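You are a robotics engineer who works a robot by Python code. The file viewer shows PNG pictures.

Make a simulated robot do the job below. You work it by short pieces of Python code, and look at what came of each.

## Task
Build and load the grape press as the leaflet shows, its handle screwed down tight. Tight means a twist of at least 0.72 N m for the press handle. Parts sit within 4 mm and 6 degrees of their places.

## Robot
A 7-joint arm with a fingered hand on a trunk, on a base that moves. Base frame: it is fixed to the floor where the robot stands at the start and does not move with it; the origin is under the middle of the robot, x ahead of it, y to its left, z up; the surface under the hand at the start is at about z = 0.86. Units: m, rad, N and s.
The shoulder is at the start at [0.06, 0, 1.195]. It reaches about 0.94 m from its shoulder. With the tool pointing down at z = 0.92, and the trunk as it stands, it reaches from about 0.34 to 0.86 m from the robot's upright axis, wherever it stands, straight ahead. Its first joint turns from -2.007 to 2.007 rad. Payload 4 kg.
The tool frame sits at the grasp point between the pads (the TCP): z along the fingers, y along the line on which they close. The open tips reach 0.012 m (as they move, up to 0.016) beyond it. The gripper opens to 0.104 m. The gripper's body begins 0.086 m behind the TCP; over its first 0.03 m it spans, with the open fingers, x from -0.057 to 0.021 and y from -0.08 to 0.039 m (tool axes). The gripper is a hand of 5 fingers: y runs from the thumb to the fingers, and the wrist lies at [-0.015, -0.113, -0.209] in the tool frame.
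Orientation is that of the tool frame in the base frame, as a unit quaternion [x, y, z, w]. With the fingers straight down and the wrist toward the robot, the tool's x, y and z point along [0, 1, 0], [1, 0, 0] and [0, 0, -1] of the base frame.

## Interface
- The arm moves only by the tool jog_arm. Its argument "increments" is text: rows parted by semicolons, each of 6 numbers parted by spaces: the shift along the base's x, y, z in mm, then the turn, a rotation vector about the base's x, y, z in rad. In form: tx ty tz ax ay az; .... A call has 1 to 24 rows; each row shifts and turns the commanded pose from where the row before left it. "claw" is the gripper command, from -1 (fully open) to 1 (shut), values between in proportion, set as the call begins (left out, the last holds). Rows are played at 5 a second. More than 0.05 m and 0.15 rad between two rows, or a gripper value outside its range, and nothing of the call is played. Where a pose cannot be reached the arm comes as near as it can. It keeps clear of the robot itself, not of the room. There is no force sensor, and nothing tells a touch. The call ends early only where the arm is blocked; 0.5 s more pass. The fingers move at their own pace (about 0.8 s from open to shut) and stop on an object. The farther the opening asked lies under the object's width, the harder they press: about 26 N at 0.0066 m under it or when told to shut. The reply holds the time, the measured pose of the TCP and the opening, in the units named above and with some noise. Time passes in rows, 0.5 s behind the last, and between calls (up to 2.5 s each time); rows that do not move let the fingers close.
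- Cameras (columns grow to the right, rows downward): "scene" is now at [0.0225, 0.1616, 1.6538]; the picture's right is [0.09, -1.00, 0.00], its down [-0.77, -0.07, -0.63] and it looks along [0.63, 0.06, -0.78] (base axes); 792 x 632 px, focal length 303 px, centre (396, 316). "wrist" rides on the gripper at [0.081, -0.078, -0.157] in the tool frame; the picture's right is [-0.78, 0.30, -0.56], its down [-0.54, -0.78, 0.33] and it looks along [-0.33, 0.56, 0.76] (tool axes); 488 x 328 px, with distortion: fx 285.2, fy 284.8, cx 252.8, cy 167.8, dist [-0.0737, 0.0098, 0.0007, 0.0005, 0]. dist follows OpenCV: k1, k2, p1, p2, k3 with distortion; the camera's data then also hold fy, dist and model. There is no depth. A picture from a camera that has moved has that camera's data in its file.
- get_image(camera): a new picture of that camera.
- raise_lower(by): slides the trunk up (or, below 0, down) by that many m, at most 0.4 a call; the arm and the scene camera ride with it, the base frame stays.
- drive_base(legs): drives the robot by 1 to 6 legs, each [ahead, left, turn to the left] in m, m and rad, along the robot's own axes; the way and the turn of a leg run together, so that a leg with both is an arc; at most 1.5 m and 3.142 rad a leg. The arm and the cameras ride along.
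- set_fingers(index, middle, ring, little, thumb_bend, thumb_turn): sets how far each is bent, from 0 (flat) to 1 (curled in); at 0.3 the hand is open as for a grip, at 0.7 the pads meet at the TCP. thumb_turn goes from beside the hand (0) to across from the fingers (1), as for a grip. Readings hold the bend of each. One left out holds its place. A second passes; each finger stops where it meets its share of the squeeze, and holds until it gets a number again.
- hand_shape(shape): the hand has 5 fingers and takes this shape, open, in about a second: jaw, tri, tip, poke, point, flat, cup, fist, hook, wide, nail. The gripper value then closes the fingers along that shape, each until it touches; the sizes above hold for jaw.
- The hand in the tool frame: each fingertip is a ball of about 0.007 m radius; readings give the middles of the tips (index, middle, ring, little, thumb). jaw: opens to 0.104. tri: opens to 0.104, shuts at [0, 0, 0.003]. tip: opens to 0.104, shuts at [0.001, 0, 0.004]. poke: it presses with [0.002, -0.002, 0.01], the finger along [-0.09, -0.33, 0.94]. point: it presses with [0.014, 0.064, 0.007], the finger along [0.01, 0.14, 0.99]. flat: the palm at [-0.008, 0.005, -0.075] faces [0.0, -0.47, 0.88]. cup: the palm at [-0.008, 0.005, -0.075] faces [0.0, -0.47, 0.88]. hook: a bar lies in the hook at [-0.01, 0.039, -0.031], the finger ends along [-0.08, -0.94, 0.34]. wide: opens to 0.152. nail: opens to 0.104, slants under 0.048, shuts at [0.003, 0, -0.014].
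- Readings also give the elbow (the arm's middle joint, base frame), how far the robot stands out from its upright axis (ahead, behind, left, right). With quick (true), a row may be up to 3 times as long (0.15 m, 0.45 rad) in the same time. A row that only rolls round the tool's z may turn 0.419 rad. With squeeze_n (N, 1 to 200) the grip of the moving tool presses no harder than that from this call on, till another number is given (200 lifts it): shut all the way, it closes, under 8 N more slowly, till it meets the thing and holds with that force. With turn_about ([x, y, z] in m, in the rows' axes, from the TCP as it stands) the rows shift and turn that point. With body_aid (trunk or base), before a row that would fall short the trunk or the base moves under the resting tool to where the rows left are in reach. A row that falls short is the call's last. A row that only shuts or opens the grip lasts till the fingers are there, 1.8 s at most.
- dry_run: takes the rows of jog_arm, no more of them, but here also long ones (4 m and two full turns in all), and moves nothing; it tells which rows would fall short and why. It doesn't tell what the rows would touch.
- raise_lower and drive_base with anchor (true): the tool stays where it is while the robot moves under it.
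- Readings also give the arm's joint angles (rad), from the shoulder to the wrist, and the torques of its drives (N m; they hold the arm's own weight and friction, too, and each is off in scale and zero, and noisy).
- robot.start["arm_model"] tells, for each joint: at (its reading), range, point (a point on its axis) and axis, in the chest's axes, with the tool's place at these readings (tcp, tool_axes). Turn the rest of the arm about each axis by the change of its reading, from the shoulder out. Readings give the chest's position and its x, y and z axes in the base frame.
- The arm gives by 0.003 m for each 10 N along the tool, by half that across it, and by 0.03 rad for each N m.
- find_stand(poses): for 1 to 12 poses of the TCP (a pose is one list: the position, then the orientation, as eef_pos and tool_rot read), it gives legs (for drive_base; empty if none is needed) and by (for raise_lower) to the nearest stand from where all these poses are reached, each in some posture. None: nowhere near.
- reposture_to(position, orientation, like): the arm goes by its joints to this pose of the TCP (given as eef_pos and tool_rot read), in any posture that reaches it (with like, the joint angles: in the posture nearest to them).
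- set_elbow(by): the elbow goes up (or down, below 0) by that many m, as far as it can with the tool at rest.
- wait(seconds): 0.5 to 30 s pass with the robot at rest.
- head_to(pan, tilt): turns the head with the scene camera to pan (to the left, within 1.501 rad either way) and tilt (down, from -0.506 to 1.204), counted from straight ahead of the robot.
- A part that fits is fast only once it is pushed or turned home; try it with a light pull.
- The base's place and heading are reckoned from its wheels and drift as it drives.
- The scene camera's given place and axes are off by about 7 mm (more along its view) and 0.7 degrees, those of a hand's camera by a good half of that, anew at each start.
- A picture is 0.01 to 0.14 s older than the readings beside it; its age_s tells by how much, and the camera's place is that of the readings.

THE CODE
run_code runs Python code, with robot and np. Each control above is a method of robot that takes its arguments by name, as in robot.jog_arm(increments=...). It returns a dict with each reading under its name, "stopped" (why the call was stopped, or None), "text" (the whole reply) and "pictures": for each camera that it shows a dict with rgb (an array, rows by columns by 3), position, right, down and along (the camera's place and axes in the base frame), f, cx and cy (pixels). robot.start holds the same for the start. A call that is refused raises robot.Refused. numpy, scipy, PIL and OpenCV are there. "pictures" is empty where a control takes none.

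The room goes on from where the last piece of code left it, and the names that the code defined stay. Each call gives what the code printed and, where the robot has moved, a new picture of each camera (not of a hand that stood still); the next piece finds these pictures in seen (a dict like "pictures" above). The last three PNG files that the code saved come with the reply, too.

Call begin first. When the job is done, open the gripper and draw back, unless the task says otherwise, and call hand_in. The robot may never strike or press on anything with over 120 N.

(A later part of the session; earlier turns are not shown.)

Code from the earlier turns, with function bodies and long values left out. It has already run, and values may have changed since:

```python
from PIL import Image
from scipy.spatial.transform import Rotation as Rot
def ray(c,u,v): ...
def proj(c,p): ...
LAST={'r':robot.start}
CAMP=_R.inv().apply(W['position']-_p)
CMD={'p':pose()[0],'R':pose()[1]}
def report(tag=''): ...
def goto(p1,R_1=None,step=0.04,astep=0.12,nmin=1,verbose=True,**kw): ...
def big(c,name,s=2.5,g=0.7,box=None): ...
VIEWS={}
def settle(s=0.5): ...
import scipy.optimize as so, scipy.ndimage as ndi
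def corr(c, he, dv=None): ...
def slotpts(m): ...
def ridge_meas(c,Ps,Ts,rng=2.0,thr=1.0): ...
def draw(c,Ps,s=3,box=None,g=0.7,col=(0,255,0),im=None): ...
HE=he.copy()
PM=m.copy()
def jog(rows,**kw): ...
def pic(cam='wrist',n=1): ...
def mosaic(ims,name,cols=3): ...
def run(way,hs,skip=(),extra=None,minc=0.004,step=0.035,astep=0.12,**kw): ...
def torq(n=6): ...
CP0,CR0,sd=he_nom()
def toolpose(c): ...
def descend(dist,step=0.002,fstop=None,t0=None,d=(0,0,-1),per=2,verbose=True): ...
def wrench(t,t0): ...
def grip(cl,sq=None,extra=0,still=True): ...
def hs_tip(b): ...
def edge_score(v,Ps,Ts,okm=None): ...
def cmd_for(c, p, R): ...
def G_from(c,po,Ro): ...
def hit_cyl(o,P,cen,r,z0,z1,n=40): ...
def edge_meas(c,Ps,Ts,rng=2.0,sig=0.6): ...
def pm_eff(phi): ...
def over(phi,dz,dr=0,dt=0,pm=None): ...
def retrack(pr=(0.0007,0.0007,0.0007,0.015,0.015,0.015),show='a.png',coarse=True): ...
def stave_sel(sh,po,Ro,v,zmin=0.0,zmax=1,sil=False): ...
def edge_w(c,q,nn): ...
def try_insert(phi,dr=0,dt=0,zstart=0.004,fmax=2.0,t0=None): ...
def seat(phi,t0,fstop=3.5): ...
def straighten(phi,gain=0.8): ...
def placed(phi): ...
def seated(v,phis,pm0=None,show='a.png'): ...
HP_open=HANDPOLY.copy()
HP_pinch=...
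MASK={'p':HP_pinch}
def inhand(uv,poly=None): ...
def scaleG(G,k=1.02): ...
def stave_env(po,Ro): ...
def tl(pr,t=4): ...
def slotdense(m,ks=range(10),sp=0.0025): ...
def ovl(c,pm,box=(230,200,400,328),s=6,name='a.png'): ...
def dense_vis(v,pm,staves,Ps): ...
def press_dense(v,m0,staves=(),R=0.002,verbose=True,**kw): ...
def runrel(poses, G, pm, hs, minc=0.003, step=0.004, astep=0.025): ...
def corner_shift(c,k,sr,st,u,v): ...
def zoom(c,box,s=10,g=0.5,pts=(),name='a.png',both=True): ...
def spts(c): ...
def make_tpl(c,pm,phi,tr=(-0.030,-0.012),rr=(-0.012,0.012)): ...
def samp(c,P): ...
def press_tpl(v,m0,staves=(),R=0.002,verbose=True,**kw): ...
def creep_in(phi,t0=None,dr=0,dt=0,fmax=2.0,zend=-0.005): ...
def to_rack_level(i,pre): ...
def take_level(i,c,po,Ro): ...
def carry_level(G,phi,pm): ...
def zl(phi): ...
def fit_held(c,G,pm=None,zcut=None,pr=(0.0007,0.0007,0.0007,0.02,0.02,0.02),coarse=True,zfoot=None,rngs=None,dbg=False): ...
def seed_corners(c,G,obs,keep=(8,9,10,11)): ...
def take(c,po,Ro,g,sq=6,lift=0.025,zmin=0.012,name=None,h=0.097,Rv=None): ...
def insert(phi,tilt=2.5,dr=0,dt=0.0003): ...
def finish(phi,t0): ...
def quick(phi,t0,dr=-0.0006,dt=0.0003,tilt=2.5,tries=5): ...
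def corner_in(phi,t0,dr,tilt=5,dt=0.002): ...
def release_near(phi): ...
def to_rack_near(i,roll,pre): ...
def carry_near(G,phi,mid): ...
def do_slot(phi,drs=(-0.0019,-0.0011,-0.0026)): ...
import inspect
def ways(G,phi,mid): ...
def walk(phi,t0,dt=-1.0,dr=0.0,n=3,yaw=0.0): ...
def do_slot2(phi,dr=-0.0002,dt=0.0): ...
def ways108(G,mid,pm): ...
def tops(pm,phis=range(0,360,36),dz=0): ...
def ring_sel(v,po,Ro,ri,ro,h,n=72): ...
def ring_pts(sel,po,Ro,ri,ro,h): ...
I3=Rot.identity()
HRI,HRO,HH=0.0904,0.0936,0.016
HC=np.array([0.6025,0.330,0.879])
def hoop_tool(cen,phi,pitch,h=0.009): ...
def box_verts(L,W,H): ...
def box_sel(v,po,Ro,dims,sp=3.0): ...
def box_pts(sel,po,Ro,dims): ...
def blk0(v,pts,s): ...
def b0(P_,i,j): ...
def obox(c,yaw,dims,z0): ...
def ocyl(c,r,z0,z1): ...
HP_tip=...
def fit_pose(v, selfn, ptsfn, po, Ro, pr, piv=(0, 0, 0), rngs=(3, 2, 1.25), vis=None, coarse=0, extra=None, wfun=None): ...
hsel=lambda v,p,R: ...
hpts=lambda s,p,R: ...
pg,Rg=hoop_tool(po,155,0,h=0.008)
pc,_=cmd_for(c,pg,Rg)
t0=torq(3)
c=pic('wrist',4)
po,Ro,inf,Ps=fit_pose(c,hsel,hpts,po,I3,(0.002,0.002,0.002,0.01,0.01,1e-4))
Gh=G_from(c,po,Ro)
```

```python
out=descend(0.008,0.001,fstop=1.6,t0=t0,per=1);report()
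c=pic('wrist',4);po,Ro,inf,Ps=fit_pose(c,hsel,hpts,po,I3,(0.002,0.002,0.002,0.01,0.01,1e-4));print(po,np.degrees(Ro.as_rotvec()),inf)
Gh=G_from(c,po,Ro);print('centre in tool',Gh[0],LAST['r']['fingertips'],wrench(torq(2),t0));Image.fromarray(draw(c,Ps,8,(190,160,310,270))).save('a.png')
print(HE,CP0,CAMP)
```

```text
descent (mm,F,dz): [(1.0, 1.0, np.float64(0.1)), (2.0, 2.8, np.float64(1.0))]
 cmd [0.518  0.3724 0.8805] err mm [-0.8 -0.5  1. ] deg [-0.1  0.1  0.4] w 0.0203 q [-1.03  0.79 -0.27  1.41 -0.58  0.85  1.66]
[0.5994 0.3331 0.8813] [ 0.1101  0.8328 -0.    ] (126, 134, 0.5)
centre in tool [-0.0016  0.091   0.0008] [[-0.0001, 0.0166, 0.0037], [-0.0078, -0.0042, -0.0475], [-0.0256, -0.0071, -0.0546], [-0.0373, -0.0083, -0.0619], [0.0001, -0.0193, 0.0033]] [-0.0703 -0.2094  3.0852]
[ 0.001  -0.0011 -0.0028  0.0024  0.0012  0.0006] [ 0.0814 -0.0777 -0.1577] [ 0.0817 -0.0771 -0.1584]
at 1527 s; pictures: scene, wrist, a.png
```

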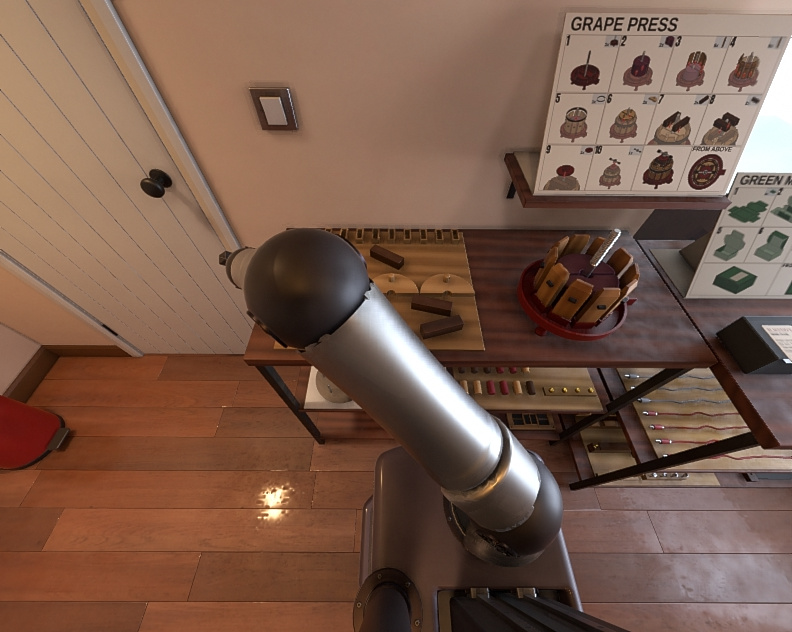

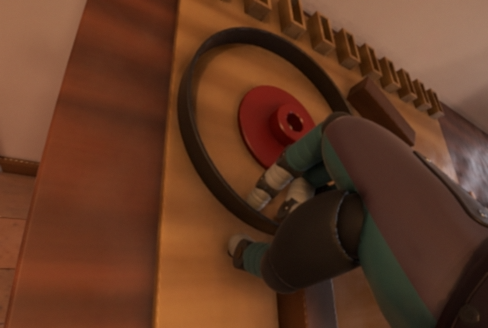

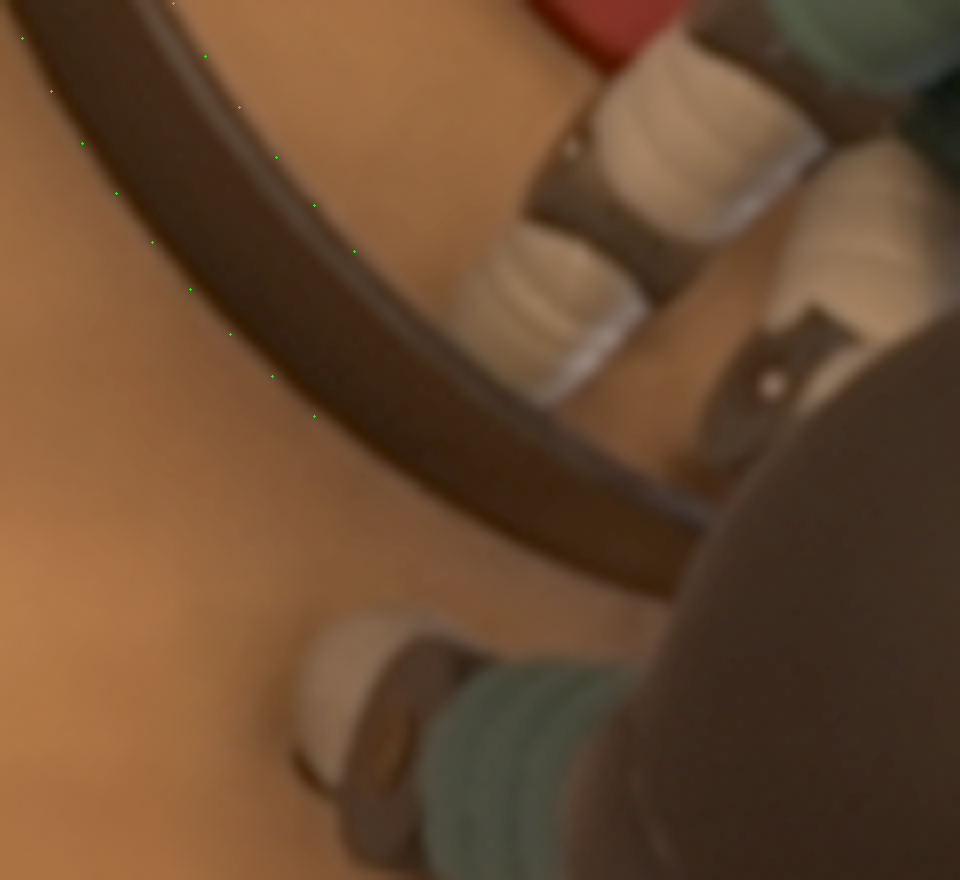

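```python
jog([np.r_[0,0,1.1,0,0,0]]*2);settle();t0=torq(3)
c0=pic('wrist',4);po0,Ro0,inf,Ps=fit_pose(c0,hsel,hpts,po,I3,(0.002,0.002,0.002,0.01,0.01,1e-4));print(G_from(c0,po0,Ro0)[0],inf);report()
grip(1,6);print(wrench(torq(2),t0))
c=pic('wrist',4);po,Ro,inf,Ps=fit_pose(c,hsel,hpts,po0,I3,(0.003,0.003,0.002,0.01,0.01,1e-4));print(po,np.degrees(Ro.as_rotvec()),inf)
Gh=G_from(c,po,Ro);print('centre in tool',Gh[0])
pt,Rt_=toolpose(c);tp=pt+Rt_.apply(c['tips'][[0,4]])
def ballpts(v,cen,r,n=16):
    d=cen-v['position'];d/=np.linalg.norm(d);a=np.cross(d,[0,0,1.]);a/=np.linalg.norm(a);b=np.cross(d,a);t=np.arange(n)*2*np.pi/n
    return cen+r*(np.cos(t)[:,None]*a+np.sin(t)[:,None]*b)
zoom(c,(205,170,300,270),9,0.5,[(Ps,(0,255,0))]+[(ballpts(c,x,0.007),(0,255,255)) for x in tp])
```

```text
[-0.0017  0.0906  0.0007] (126, 134, 0.5)
 cmd [0.518  0.3724 0.8827] err mm [-0.5 -0.9 -0.3] deg [-0.2  0.3  0.4] w 0.0221 q [-1.03  0.79 -0.27  1.41 -0.58  0.85  1.66]
grip w 0.0027 [0.69, 1.0, 1.0, 1.0, 0.71, 1.0] [[0.7, 8.0, 4.1], [-7.7, -2.0, -57.9], [-25.5, -3.8, -65.5], [-37.3, -4.7, -70.5], [0.8, -4.8, 1.8]]
[ 0.114  -0.2658 -0.5278]
[0.5983 0.3339 0.8798] [ 0.1151  0.678  -0.    ] (130, 134, 0.53)
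centre in tool [-0.0014  0.0895  0.0013]
at 1534 s; pictures: scene, wrist, a.png
```

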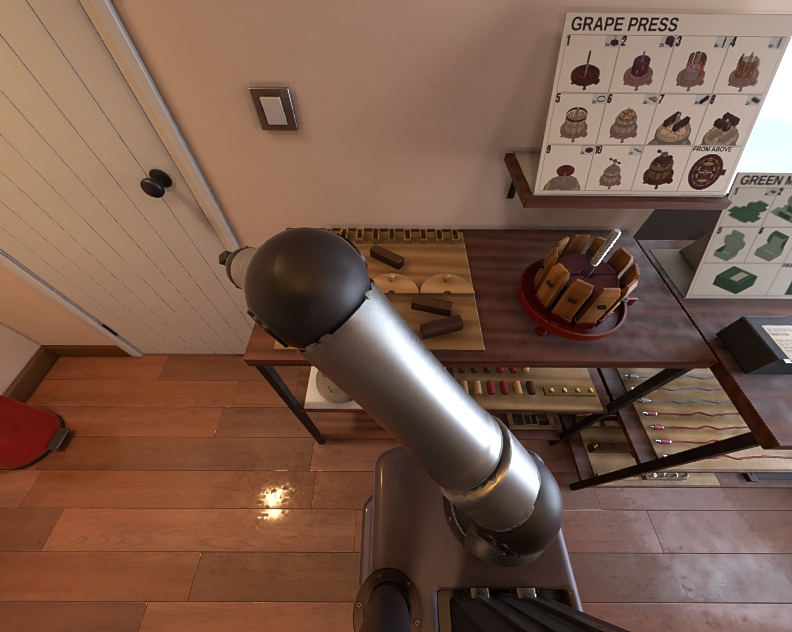

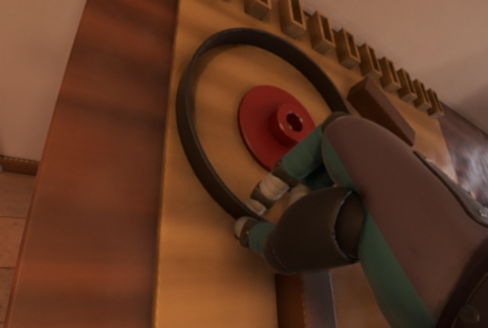

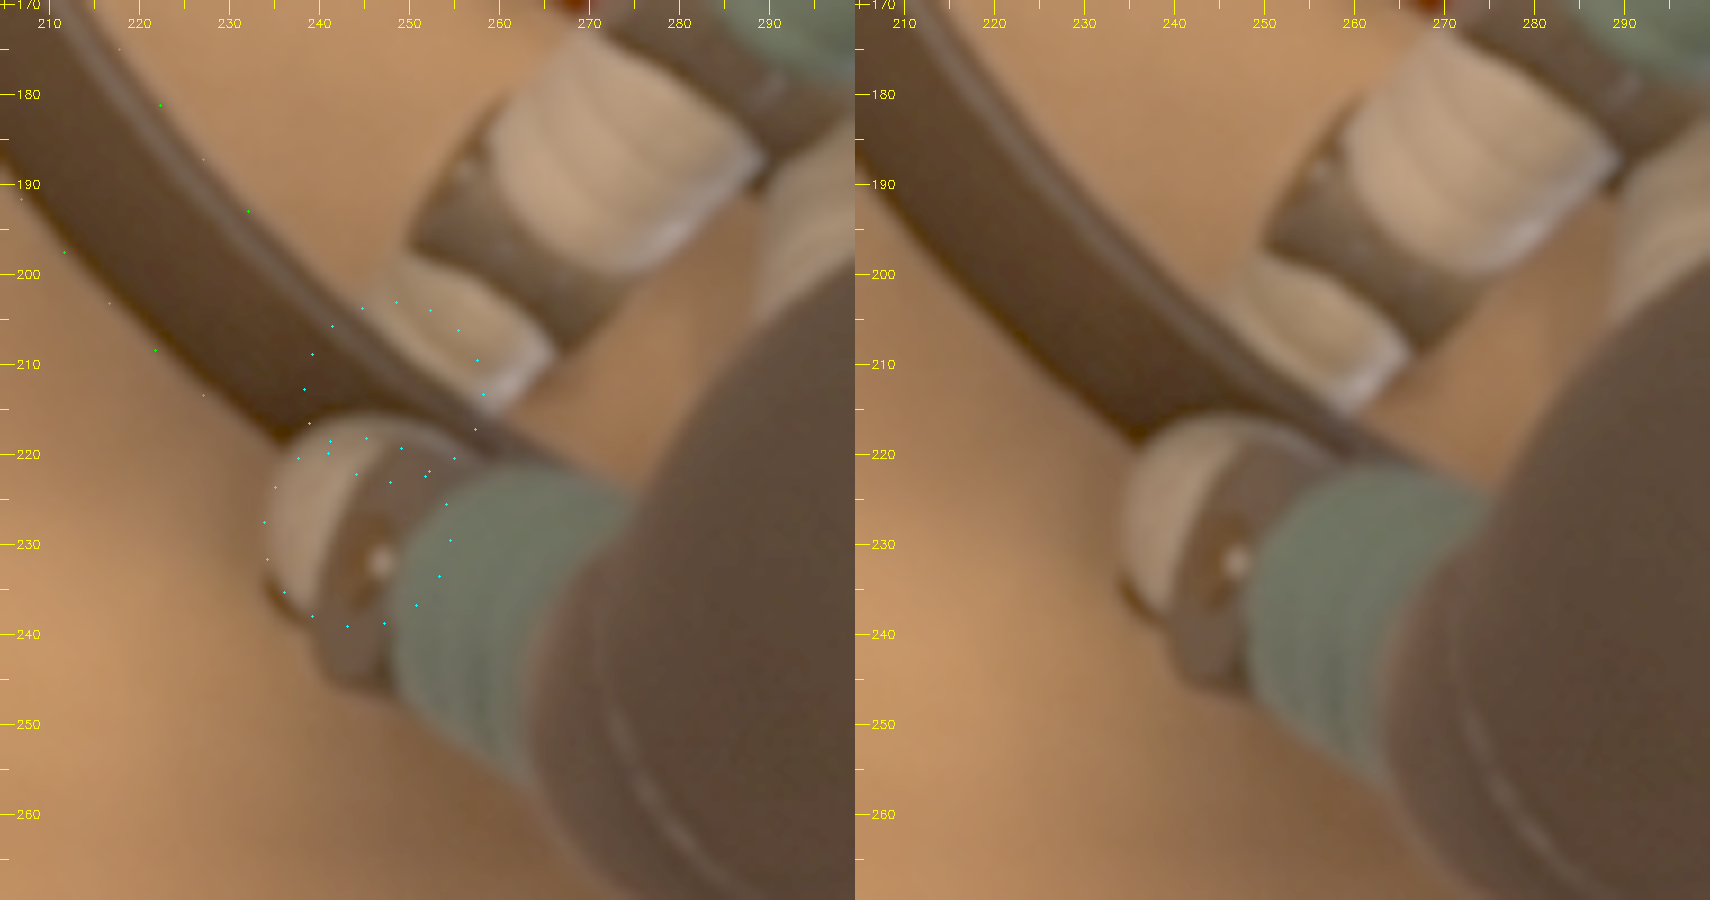

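```python
zc=CMD['p'].copy();CAL=dict(c0=c0,c=c)
grip(0.6);jog([np.r_[0,0,1.5,0,0,0]]);settle();PV=[pic('wrist',4)]
goto(zc+[0,0,0.035],step=0.006,verbose=False);settle();PV.append(pic('wrist',4))
R=CMD['R']
for d in ([0.045,0,-0.04],[-0.045,0,-0.04],[0,-0.05,-0.04],[0,0.04,-0.04],[0,0,-0.10],[0.04,-0.03,-0.07],[-0.04,0.03,-0.07],[0,0,-0.035]):
    run([(zc+R.apply(d),R)],hs_tip(0.6),step=0.012);settle();settle();PV.append(pic('wrist',4))
mosaic([big(v,None,1.3,0.7) for v in PV[:9]],'a.png',3)
```

```text
grip w 0.0219 [0.61, 0.93, 0.95, 0.96, 0.62, 1.0] [[-0.7, 18.2, 4.1], [-9.0, -4.0, -46.5], [-24.6, -7.2, -56.5], [-36.7, -7.2, -61.7], [0.3, -18.4, 3.2]]
clearance: {} ik err 0.0000 margin 0.93 minq6 0.92 q [-1.01  0.85 -0.24  1.17 -0.53  1.02  1.56]
 cmd [0.5371 0.4131 0.9227] err mm [-1.   0.  -0.2] deg [-0.3  0.2  0.4] w 0.0219 q [-1.02  0.83 -0.24  1.19 -0.53  1.01  1.56]
clearance: {'b0': (8, 'thumb', 0)} ik err 0.0000 margin 0.91 minq6 0.84 q [-1.04  0.63 -0.3   1.57 -0.6   0.84  1.64]
 cmd [0.499  0.3316 0.9227] err mm [-0.5 -0.4 -0.2] deg [-0.3  0.1  0.4] w 0.0219 q [-1.05  0.63 -0.3   1.57 -0.6   0.84  1.63]
clearance: {'b0': (8, 'thumb', 0)} ik err 0.0000 margin 0.83 minq6 0.85 q [-1.12  0.71 -0.26  1.43 -0.57  0.97  1.69]
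 cmd [0.4727 0.3935 0.9227] err mm [-1.9  0.1 -0.8] deg [-0.3  0.1  0.4] w 0.0219 q [-1.13  0.7  -0.27  1.44 -0.57  0.96  1.68]
clearance: {} ik err 0.0000 margin 0.83 minq6 0.90 q [-0.95  0.77 -0.26  1.32 -0.54  0.9   1.52]
 cmd [0.5543 0.3555 0.9227] err mm [-0.2  0.4 -0.3] deg [-0.3  0.4  0.4] w 0.0219 q [-0.95  0.76 -0.25  1.33 -0.56  0.9   1.52]
clearance: {} ik err 0.0000 margin 0.94 minq6 0.91 q [-1.01  0.66 -0.24  1.32 -0.55  1.04  1.52]
 cmd [0.518  0.3724 0.9827] err mm [-0.1  1.4 -1.1] deg [-0.2  0.2  0.4] w 0.0219 q [-1.01  0.65 -0.24  1.33 -0.55  1.04  1.51]
clearance: {} ik err 0.0000 margin 0.90 minq6 1.04 q [-1.06  0.78 -0.23  1.2  -0.54  1.08  1.58]
 cmd [0.5078 0.4213 0.9527] err mm [-1.3  0.1 -0.1] deg [-0.3  0.2  0.4] w 0.0219 q [-1.06  0.77 -0.23  1.22 -0.54  1.08  1.57]
clearance: {} ik err 0.0000 margin 0.89 minq6 0.89 q [-0.97  0.62 -0.27  1.47 -0.57  0.89  1.53]
 cmd [0.5283 0.3234 0.9527] err mm [-1.2  0.7 -0.3] deg [-0.2  0.2  0.4] w 0.0219 q [-0.98  0.61 -0.28  1.49 -0.57  0.89  1.52]
clearance: {} ik err 0.0000 margin 0.93 minq6 0.89 q [-1.03  0.74 -0.27  1.38 -0.56  0.92  1.6 ]
 cmd [0.518  0.3724 0.9177] err mm [-0.8 -0.1  0.5] deg [-0.3  0.2  0.4] w 0.0219 q [-1.03  0.73 -0.27  1.39 -0.56  0.92  1.6 ]
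at 1563 s; pictures: scene, wrist, a.png
```

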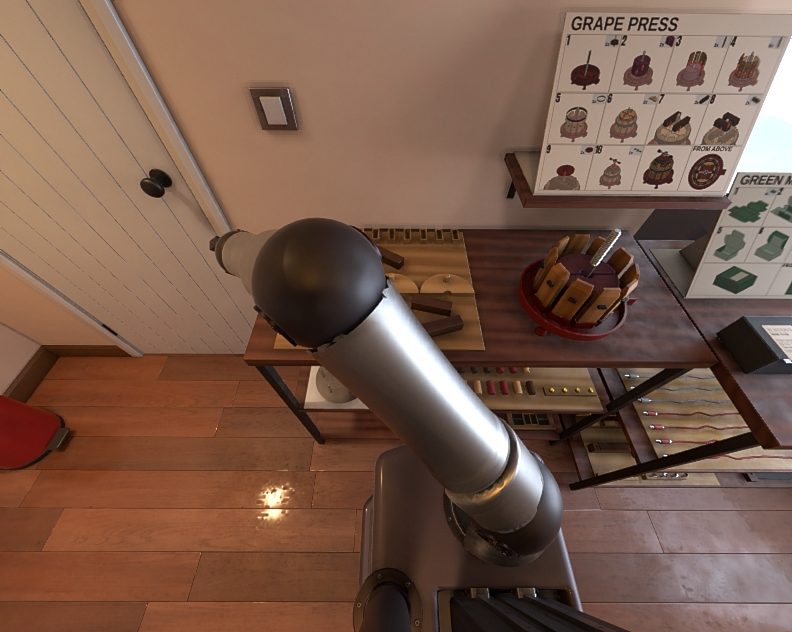

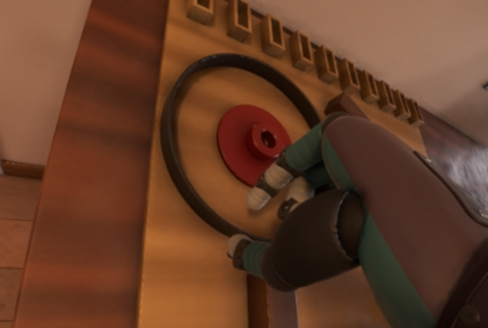

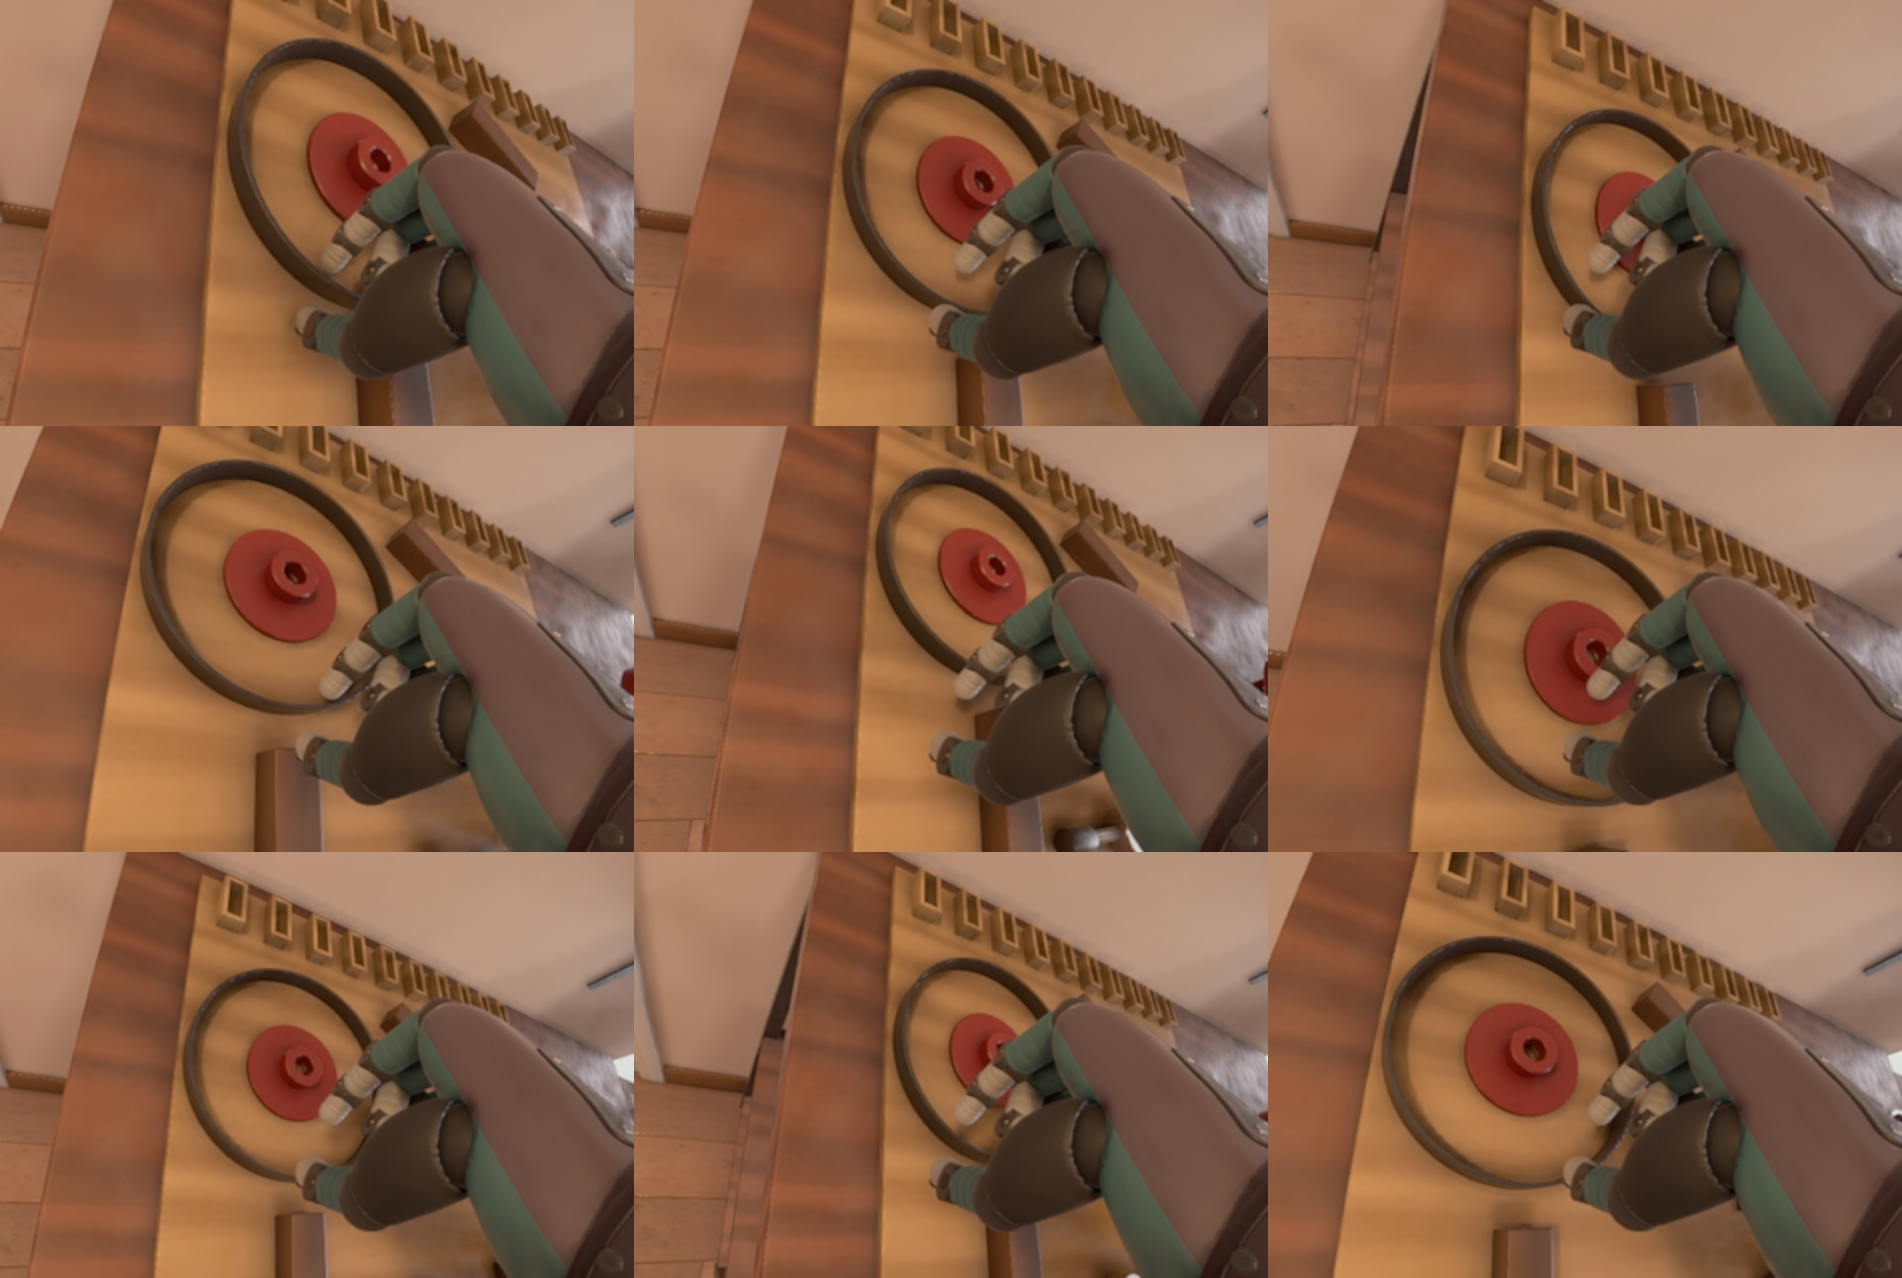

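```python
rows=[]
for v in PV:
    p_,R_,inf,Ps=fit_pose(v,hsel,hpts,np.array([0.5985,0.334,0.879]),I3,(0.01,0.01,0.01,0.02,0.02,1e-4),coarse=300,rngs=(2.5,2,1.25));rows.append((v['position'],p_));print(np.round(p_,4),np.round(np.degrees(R_.as_rotvec()),2),inf)
Cc=np.array([r[0] for r in rows]);Pf=np.array([r[1] for r in rows])
def res(x): return (Cc+x[0]*Rot.from_rotvec(x[4:7]).apply(Pf-Cc)-x[1:4]).ravel()
s=so.least_squares(lambda x:res(np.r_[x,0,0,0]),[1,0.6,0.33,0.88]);print(s.x,np.sqrt((s.fun**2).mean()))
s=so.least_squares(res,[1,0.6,0.33,0.88,0,0,0]);print(s.x,np.sqrt((s.fun**2).mean()))
print({k:(v if k!='rgb' else 0) for k,v in PV[0].items() if k not in('rgb','em','gm')}.keys())
```

```text
[0.5982 0.334  0.8793] [ 0.05  0.76 -0.  ] (131, 136, 0.5)
[0.5998 0.334  0.8803] [-0.16  0.54 -0.  ] (134, 139, 0.34)
[0.5973 0.3349 0.8814] [ 0.15  0.74 -0.  ] (103, 105, 0.25)
[0.6009 0.3329 0.8775] [-0.14  0.25 -0.  ] (175, 180, 0.42)
[0.5983 0.3327 0.8792] [0.08 0.3  0.  ] (149, 150, 0.38)
[0.6004 0.3331 0.8784] [-0.25  0.13  0.  ] (147, 154, 0.35)
[0.6006 0.3334 0.878 ] [-0.15  0.19 -0.  ] (143, 154, 0.2)
[0.5973 0.3344 0.8803] [0.06 0.63 0.  ] (114, 121, 0.21)
[0.6009 0.3328 0.8804] [-0.3   0.05 -0.  ] (164, 178, 0.32)
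[0.5986 0.3336 0.8796] [-0.02  0.69 -0.  ] (134, 139, 0.33)
[1.0071 0.6001 0.3325 0.878 ] 0.001099608973309476
[1.0075 0.6036 0.339  0.8754 0.0122 0.0056 0.0321] 0.0008264233375237834
dict_keys(['position', 'right', 'down', 'along', 'f', 'cx', 'cy', 'fy', 'dist', 'model', 'age_s', 'cmd', 'meas', 'q', 'tips', 'raw'])
at 1563 s; pictures: none, as the robot has not moved
```

```python
run([(np.array([0.56,0.25,0.99]),CMD['R'])],hs_tip(0.6),step=0.015);FV=[]
for cl in (0.85,0.5,0.2,-0.2,-0.6,-1):
    grip(cl);settle();FV.append(pic('wrist',4))
ims=[]
for v in FV:
    pt,Rt_=toolpose(v);tp=pt+Rt_.apply(v['tips'][[0,4]])
    for x in tp:
        u,w=proj(v,x)[0].round().astype(int);w=min(w,328-20)
        ims.append(draw(v,ballpts(v,x,0.007),8,(u-20,w-20,u+20,w+20),g=0.6,col=(0,255,255)))
mosaic(ims[0::2]+ims[1::2],'a.png',6)
```

```text
clearance: {} ik err 0.0000 margin 0.83 minq6 0.85 q [-0.84  0.51 -0.3   1.53 -0.55  0.85  1.35]
 cmd [0.56 0.25 0.99] err mm [-1.1  1.  -1. ] deg [-0.3  0.2  0.4] w 0.0219 q [-0.84  0.5  -0.3   1.54 -0.55  0.85  1.35]
grip w 0.0067 [0.66, 0.93, 0.95, 0.96, 0.68, 1.0] [[1.1, 11.8, 4.2], [-9.0, -4.0, -46.5], [-24.6, -7.9, -54.7], [-36.2, -8.5, -61.3], [0.6, -13.1, 3.1]]
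grip w 0.0232 [0.59, 0.93, 0.95, 0.96, 0.61, 1.0] [[0.2, 20.0, 3.8], [-9.0, -4.0, -46.5], [-24.6, -7.9, -54.7], [-36.2, -8.5, -61.3], [-0.1, -21.5, 3.2]]
grip w 0.0388 [0.54, 0.93, 0.95, 0.96, 0.55, 1.0] [[-0.4, 28.2, 3.9], [-9.0, -4.0, -46.5], [-24.6, -7.9, -54.7], [-36.2, -8.5, -61.3], [-0.4, -28.0, 2.9]]
grip w 0.0635 [0.45, 0.93, 0.95, 0.96, 0.46, 1.0] [[-0.2, 38.0, 4.4], [-9.0, -4.0, -46.5], [-24.6, -7.9, -54.7], [-36.2, -8.5, -61.3], [0.3, -39.6, 2.9]]
grip w 0.0851 [0.38, 0.93, 0.95, 0.96, 0.37, 0.99] [[-0.2, 48.0, 3.9], [-9.0, -4.0, -46.5], [-24.6, -7.9, -54.7], [-36.2, -8.5, -61.3], [-0.1, -49.8, 2.8]]
grip w 0.0913 [0.31, 0.93, 0.95, 0.96, 0.35, 0.97] [[-0.6, 58.3, 2.4], [-9.0, -4.0, -46.5], [-24.6, -7.9, -54.7], [-36.2, -8.5, -61.3], [-0.2, -60.0, 0.2]]
at 1583 s; pictures: scene, wrist, a.png
```

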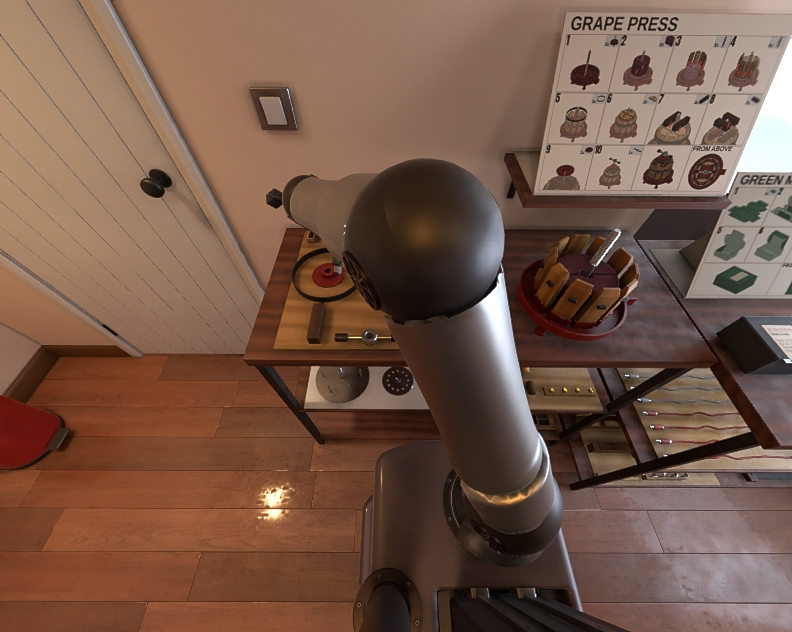

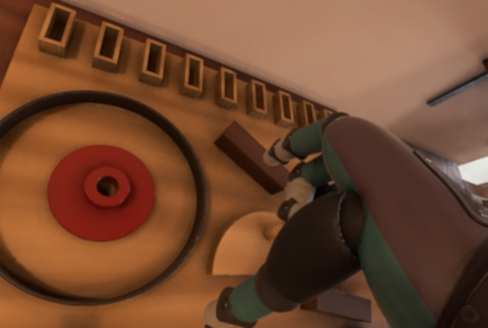

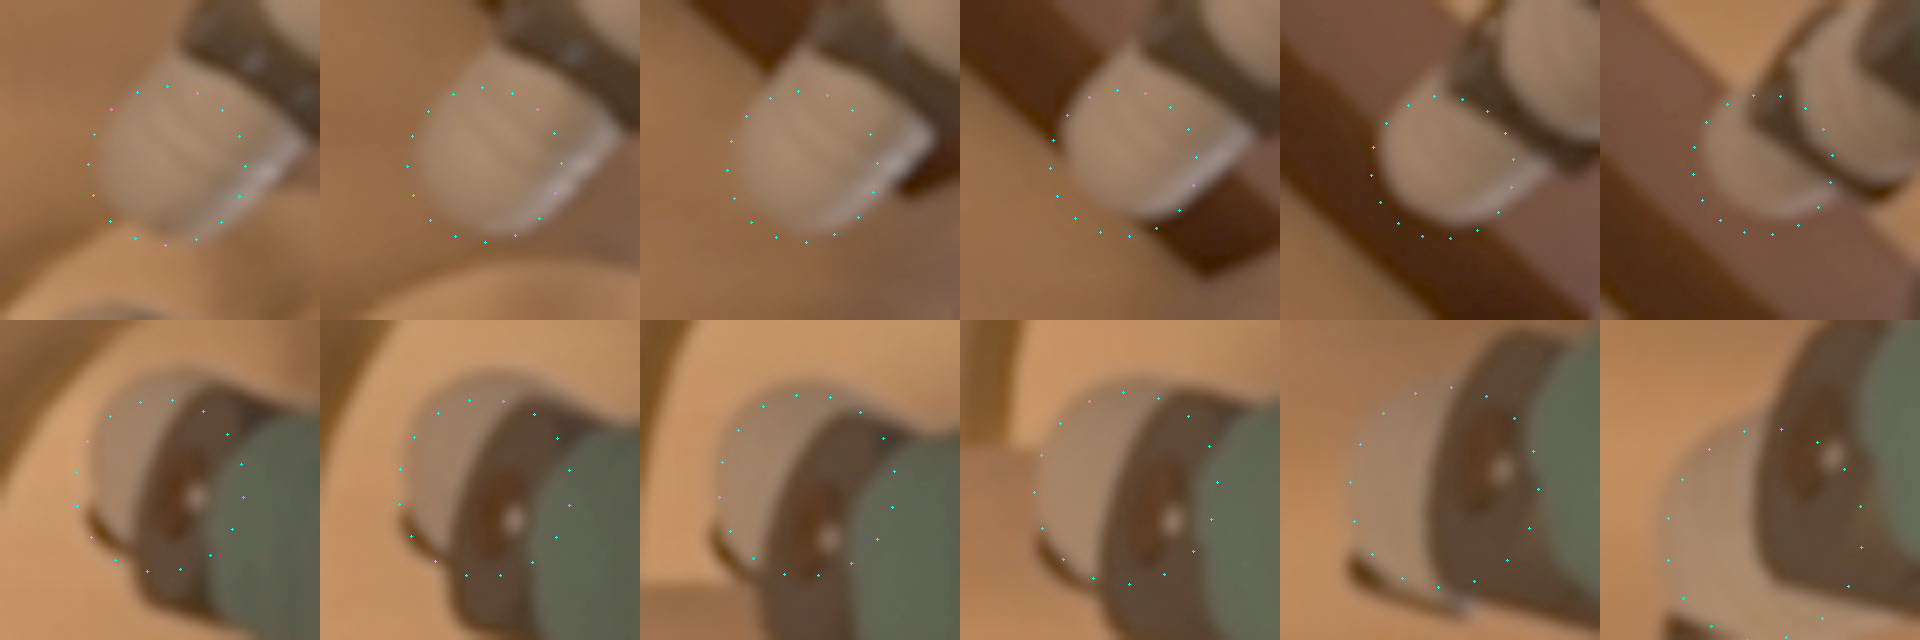

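```python
def reHE(v,he):
    c=dict(v);c.update(v['raw']);c=corr(c,he);c['raw']=v['raw'];return c
# ball edges
obs=[]
for v in FV:
    pt,Rt_=toolpose(v);tp=pt+Rt_.apply(v['tips'][[0,4]])
    for k,x in enumerate(tp):
        u0=proj(v,x)[0];dist=np.linalg.norm(x-v['position']);r0=285*(0.0068 if k==0 else 0.0079)/dist
        if u0[1]>320: continue
        angs=np.radians(np.arange(50,221,10) if k==0 else np.arange(165,276,10));cen=u0+([1.3,-1.3] if k==0 else [1.5,-1.5])
        if 'em' not in v: edge_meas(v,np.array([x]),np.array([[1.,0,0]]))
        for a in angs:
            n=np.array([np.cos(a),np.sin(a)]);ss=np.arange(r0-3,r0+3.01,0.125);q=cen+ss[:,None]*n
            g=sum((lambda p:(p[8:]-p[:-8])**2)(ndi.map_coordinates(im,[q[:,1],q[:,0]],order=3,prefilter=False)) for im in v['em'])**0.5
            i=g.argmax()
            if 0<i<len(g)-1 and g[i]>6: obs.append((v,k,x,cen+ss[4+i]*n))
print(len(obs))
po_c,Ro_c,_,_=fit_pose(CAL['c0'],hsel,hpts,np.array([0.5994,0.3331,0.881]),I3,(0.003,0.003,0.003,0.01,0.01,1e-4))
def resid(y,contact=False):
    he=np.r_[y[:3],HE[3:]];out=[];cache={}
    for v,k,x,q in obs:
        c_=cache.setdefault(id(v),None) or reHE(v,he);cache[id(v)]=c_
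        o,d=ray(c_,*q);e=(np.linalg.norm(np.cross(x-o,d))-y[3+k])/0.0005;out.append(e/np.sqrt(np.sqrt(1+e*e)))
    return np.r_[out,(y[3]-0.007)/0.0002,(y[4]-0.008)/0.0005]
s=so.least_squares(resid,np.r_[HE[:3],0.007,0.008],x_scale=0.001);print(s.x,np.sqrt((s.fun**2).mean()),np.sqrt(np.diag(np.linalg.inv(s.jac.T@s.jac))))
print('tool shift',CR0.apply(s.x[:3]-HE[:3]))
print({k:(np.round(v['position'],3),np.round(v['along'],2),'raw' in v) for k,v in VIEWS.items()})
```

```text
166
[-0.0004  0.0007  0.0013  0.0072  0.0082] 0.6309850854813268 [0.0001 0.0001 0.0006 0.0001 0.0001]
tool shift [-0.0012  0.0004  0.0045]
{'p1': (array([ 0.459, -0.222,  1.301]), array([ 0.27, -0.42, -0.87]), True), 'p2': (array([ 0.361, -0.162,  1.303]), array([ 0.4 , -0.57, -0.72]), True), 'p3': (array([ 0.342, -0.301,  1.32 ]), array([ 0.61, -0.15, -0.78]), True), 'p4': (array([ 0.382, -0.382,  1.329]), array([ 0.59,  0.21, -0.78]), True), 'p5': (array([ 0.473, -0.4  ,  1.362]), array([ 0.35,  0.41, -0.84]), True), 'p6': (array([ 0.462, -0.12 ,  1.318]), array([-0.01, -0.67, -0.74]), True), 'p7': (array([ 0.543, -0.122,  1.338]), array([-0.32, -0.57, -0.75]), True), 'b1': (array([0.46 , 0.06 , 1.224]), array([ 0.26, -0.35, -0.9 ]), True), 'b2': (array([0.579, 0.099, 1.253]), array([ 0.33, -0.44, -0.83]), True), 'b3': (array([0.599, 0.26 , 1.272]), array([ 0.33, -0.39, -0.86]), True), 'b4': (array([0.559, 0.401, 1.253]), array([ 0.3 , -0.39, -0.87]), True), 'b5': (array([0.439, 0.357, 1.224]), array([ 0.21, -0.41, -0.89]), True), 'b6': (array([0.417, 0.22 , 1.222]), array([ 0.26, -0.35, -0.9 ]), True), 's1': (array([0.699, 0.101, 1.251]), array([ 0.3 , -0.42, -0.86]), True), 's2': (array([0.548, 0.019, 1.163]), array([ 0.77, -0.2 , -0.6 ]), True), 's3': (array([ 0.611, -0.056,  1.207]), array([ 0.66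,  0.08, -0.75]), True), 's4': (array([0.573, 0.022, 1.221]), array([ 0.62, -0.01, -0.78]), True), 't': (array([0.575, 0.011, 1.162]), array([ 0.62, -0.07, -0.78]), True), 't2': (array([0.573, 0.009, 1.111]), array([ 0.62, -0.06, -0.78]), True)}
at 1583 s; pictures: none, as the robot has not moved
```

```python
HE_old=HE.copy();HE=np.r_[-0.0004,0.0011,0.0035,HE_old[3:]];print('tool shift',CR0.apply(HE[:3]-HE_old[:3]))
print(PM)
for he in (HE_old,HE):
    vs=[reHE(VIEWS[f'p{i}'],he) for i in range(1,8)]
    x=PM.copy()
    if he is HE: x[:3]+=[0.002,-0.002,-0.005]
    # joint ridge fit with a shift per view
    dv=np.zeros((7,2))
    for rng in (2.5,1.5,1.2,1.0):
        ms=[]
        for i,v in enumerate(vs):
            xx=x.copy();xx[:2]+=dv[i];Ps,Ts=slotpts(xx);q,nn,ok,w=ridge_meas(v,Ps,Ts,rng);ok&=~inhand(q,HP_open)&~hit_cyl(v['position'],Ps,x[:2],0.011,0.9,1.115);ms.append((q,nn,ok))
        def res(y):
            out=[]
            for i,(v,(q,nn,ok)) in enumerate(zip(vs,ms)):
                xx=np.r_[y[:5],x[5:]];xx[:2]+=y[5+2*i:7+2*i];e=((proj(v,slotpts(xx)[0])-q)*nn).sum(1)[ok]/0.4;out.append(e/np.sqrt(np.sqrt(1+e*e)))
            return np.r_[np.concatenate(out),y[5:]/0.001]
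        s=so.least_squares(res,np.r_[x[:5],dv.ravel()],x_scale=0.001);x[:5]=s.x[:5];dv=s.x[5:].reshape(7,2)
    print(x,'rms',np.sqrt((s.fun**2).mean()),len(s.fun),'dv mm',np.round(dv*1000,1).tolist())
```

```text
tool shift [-0.0022  0.0014  0.0063]
[ 0.4933 -0.2762  0.9367 -0.0112  0.0819  0.0215  0.0074]
[ 0.4933 -0.2762  0.9363 -0.0111  0.082   0.0215  0.0074] rms 0.49592276730731744 934 dv mm [[0.1, 0.9], [0.3, -1.5], [0.1, 0.2], [0.8, 0.0], [-0.6, 0.3], [-0.6, 0.3], [-0.1, -0.3]]
[ 0.4933 -0.2782  0.9317 -0.0111  0.0817  0.0215  0.0074] rms 0.5496879610814918 927 dv mm [[-0.9, 0.4], [0.0, -2.9], [1.6, -0.4], [3.3, 0.7], [1.9, 1.9], [-2.7, -0.3], [-3.2, 0.6]]
at 1583 s; pictures: none, as the robot has not moved
```

```python
PM_old=PM.copy();PM[:3]=[0.4940,-0.2778,0.9312];ZF=0.9100;ZB=0.872;PC=PM[:2].copy()
HS=1.01;HRI,HRO,HH=0.0902*HS,0.0937*HS,0.016*HS;HRM=(HRI+HRO)/2
hsel=lambda v,p,R: ring_sel(v,p,R,HRI,HRO,HH,n=120)
hpts=lambda s,p,R: ring_pts(s,p,R,HRI,HRO,HH)
grip(0.6);R=CMD['R']
run([(zc+[0,0,0.04],R)],hs_tip(0.6),step=0.015);goto(zc+[0,0,0.022],step=0.005,verbose=False);settle()
c=pic('wrist',4);po,Ro,inf,Ps=fit_pose(c,hsel,hpts,np.array([0.601,0.332,0.872]),I3,(0.004,0.004,0.004,0.005,0.005,1e-4),coarse=300);print(po,np.degrees(Ro.as_rotvec()),inf)
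Gh=G_from(c,po,Ro);print('centre in tool',Gh[0],'-> at touch z',Gh[0][2]-0.023)
d=np.array([Gh[0][0],Gh[0][1]-HRM+0.0005,0]);goto(CMD['p']+R.apply(d),verbose=False);t0=torq(2)
goto(CMD['p']-[0,0,0.019],step=0.004,verbose=False);out=descend(0.007,0.001,fstop=1.6,t0=t0,per=1);report()
jog([np.r_[0,0,1.1,0,0,0]]*2);settle();t0=torq(3)
c=pic('wrist',4);po,Ro,inf,Ps=fit_pose(c,hsel,hpts,po,I3,(0.002,0.002,0.002,0.005,0.005,1e-4));Gh=G_from(c,po,Ro);print('centre in tool',Gh[0],inf)
grip(1,6);grip(1,200)
c=pic('wrist',4);po,Ro,inf,Ps=fit_pose(c,hsel,hpts,po,I3,(0.002,0.002,0.002,0.01,0.01,1e-4));Gh=G_from(c,po,Ro);print('centre in tool',Gh[0],np.degrees(Ro.as_rotvec()),inf,wrench(torq(2),t0))
zoom(c,(205,170,300,270),9,0.5,[(Ps,(0,255,0))])
```

```text
grip w 0.0211 [0.62, 0.93, 0.95, 0.96, 0.62, 1.0] [[-0.2, 17.6, 4.2], [-9.5, -4.2, -47.2], [-24.4, -7.1, -55.4], [-36.9, -8.3, -61.8], [-0.9, -17.9, 3.6]]
clearance: {} ik err 0.0000 margin 0.83 minq6 0.85 q [-1.03  0.74 -0.27  1.37 -0.55  0.93  1.59]
 cmd [0.518  0.3724 0.9227] err mm [-0.  -0.  -0.2] deg [-0.3  0.1  0.4] w 0.0211 q [-1.02  0.72 -0.25  1.39 -0.57  0.93  1.6 ]
[0.6008 0.3294 0.8717] [-0.0038  0.5158  0.    ] (130, 137, 0.38)
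centre in tool [-0.0046  0.0943  0.0336] -> at touch z 0.010569876993870825
descent (mm,F,dz): [(1.0, 0.1, np.float64(-0.3)), (2.0, -0.0, np.float64(-2.1)), (3.0, -0.3, np.float64(-0.8)), (4.0, 0.7, np.float64(-0.2)), (5.0, 2.6, np.float64(0.7))]
 cmd [0.5179 0.3674 0.8807] err mm [-1.8  0.7  0.7] deg [-0.3  0.1  0.4] w 0.0216 q [-1.03  0.78 -0.27  1.43 -0.59  0.84  1.66]
centre in tool [0.0002 0.0918 0.0117] (135, 138, 0.53)
grip w 0.0 [0.7, 1.0, 1.0, 1.0, 0.69, 1.0] [[2.4, 3.7, 4.1], [-9.0, -3.0, -58.2], [-24.9, -5.4, -65.4], [-37.1, -5.8, -71.2], [0.0, -9.0, 1.9]]
grip w 0.0 [0.7, 1.0, 1.0, 1.0, 0.69, 1.0] [[2.4, 3.7, 4.1], [-9.0, -3.0, -58.2], [-24.6, -3.5, -66.1], [-36.4, -4.9, -70.4], [-0.1, -7.6, 2.0]]
centre in tool [0.0004 0.0898 0.0111] [ 0.1324  0.6465 -0.    ] (134, 137, 0.51) [-0.6557  0.1787 -0.787 ]
at 1606 s; pictures: scene, wrist, a.png
```

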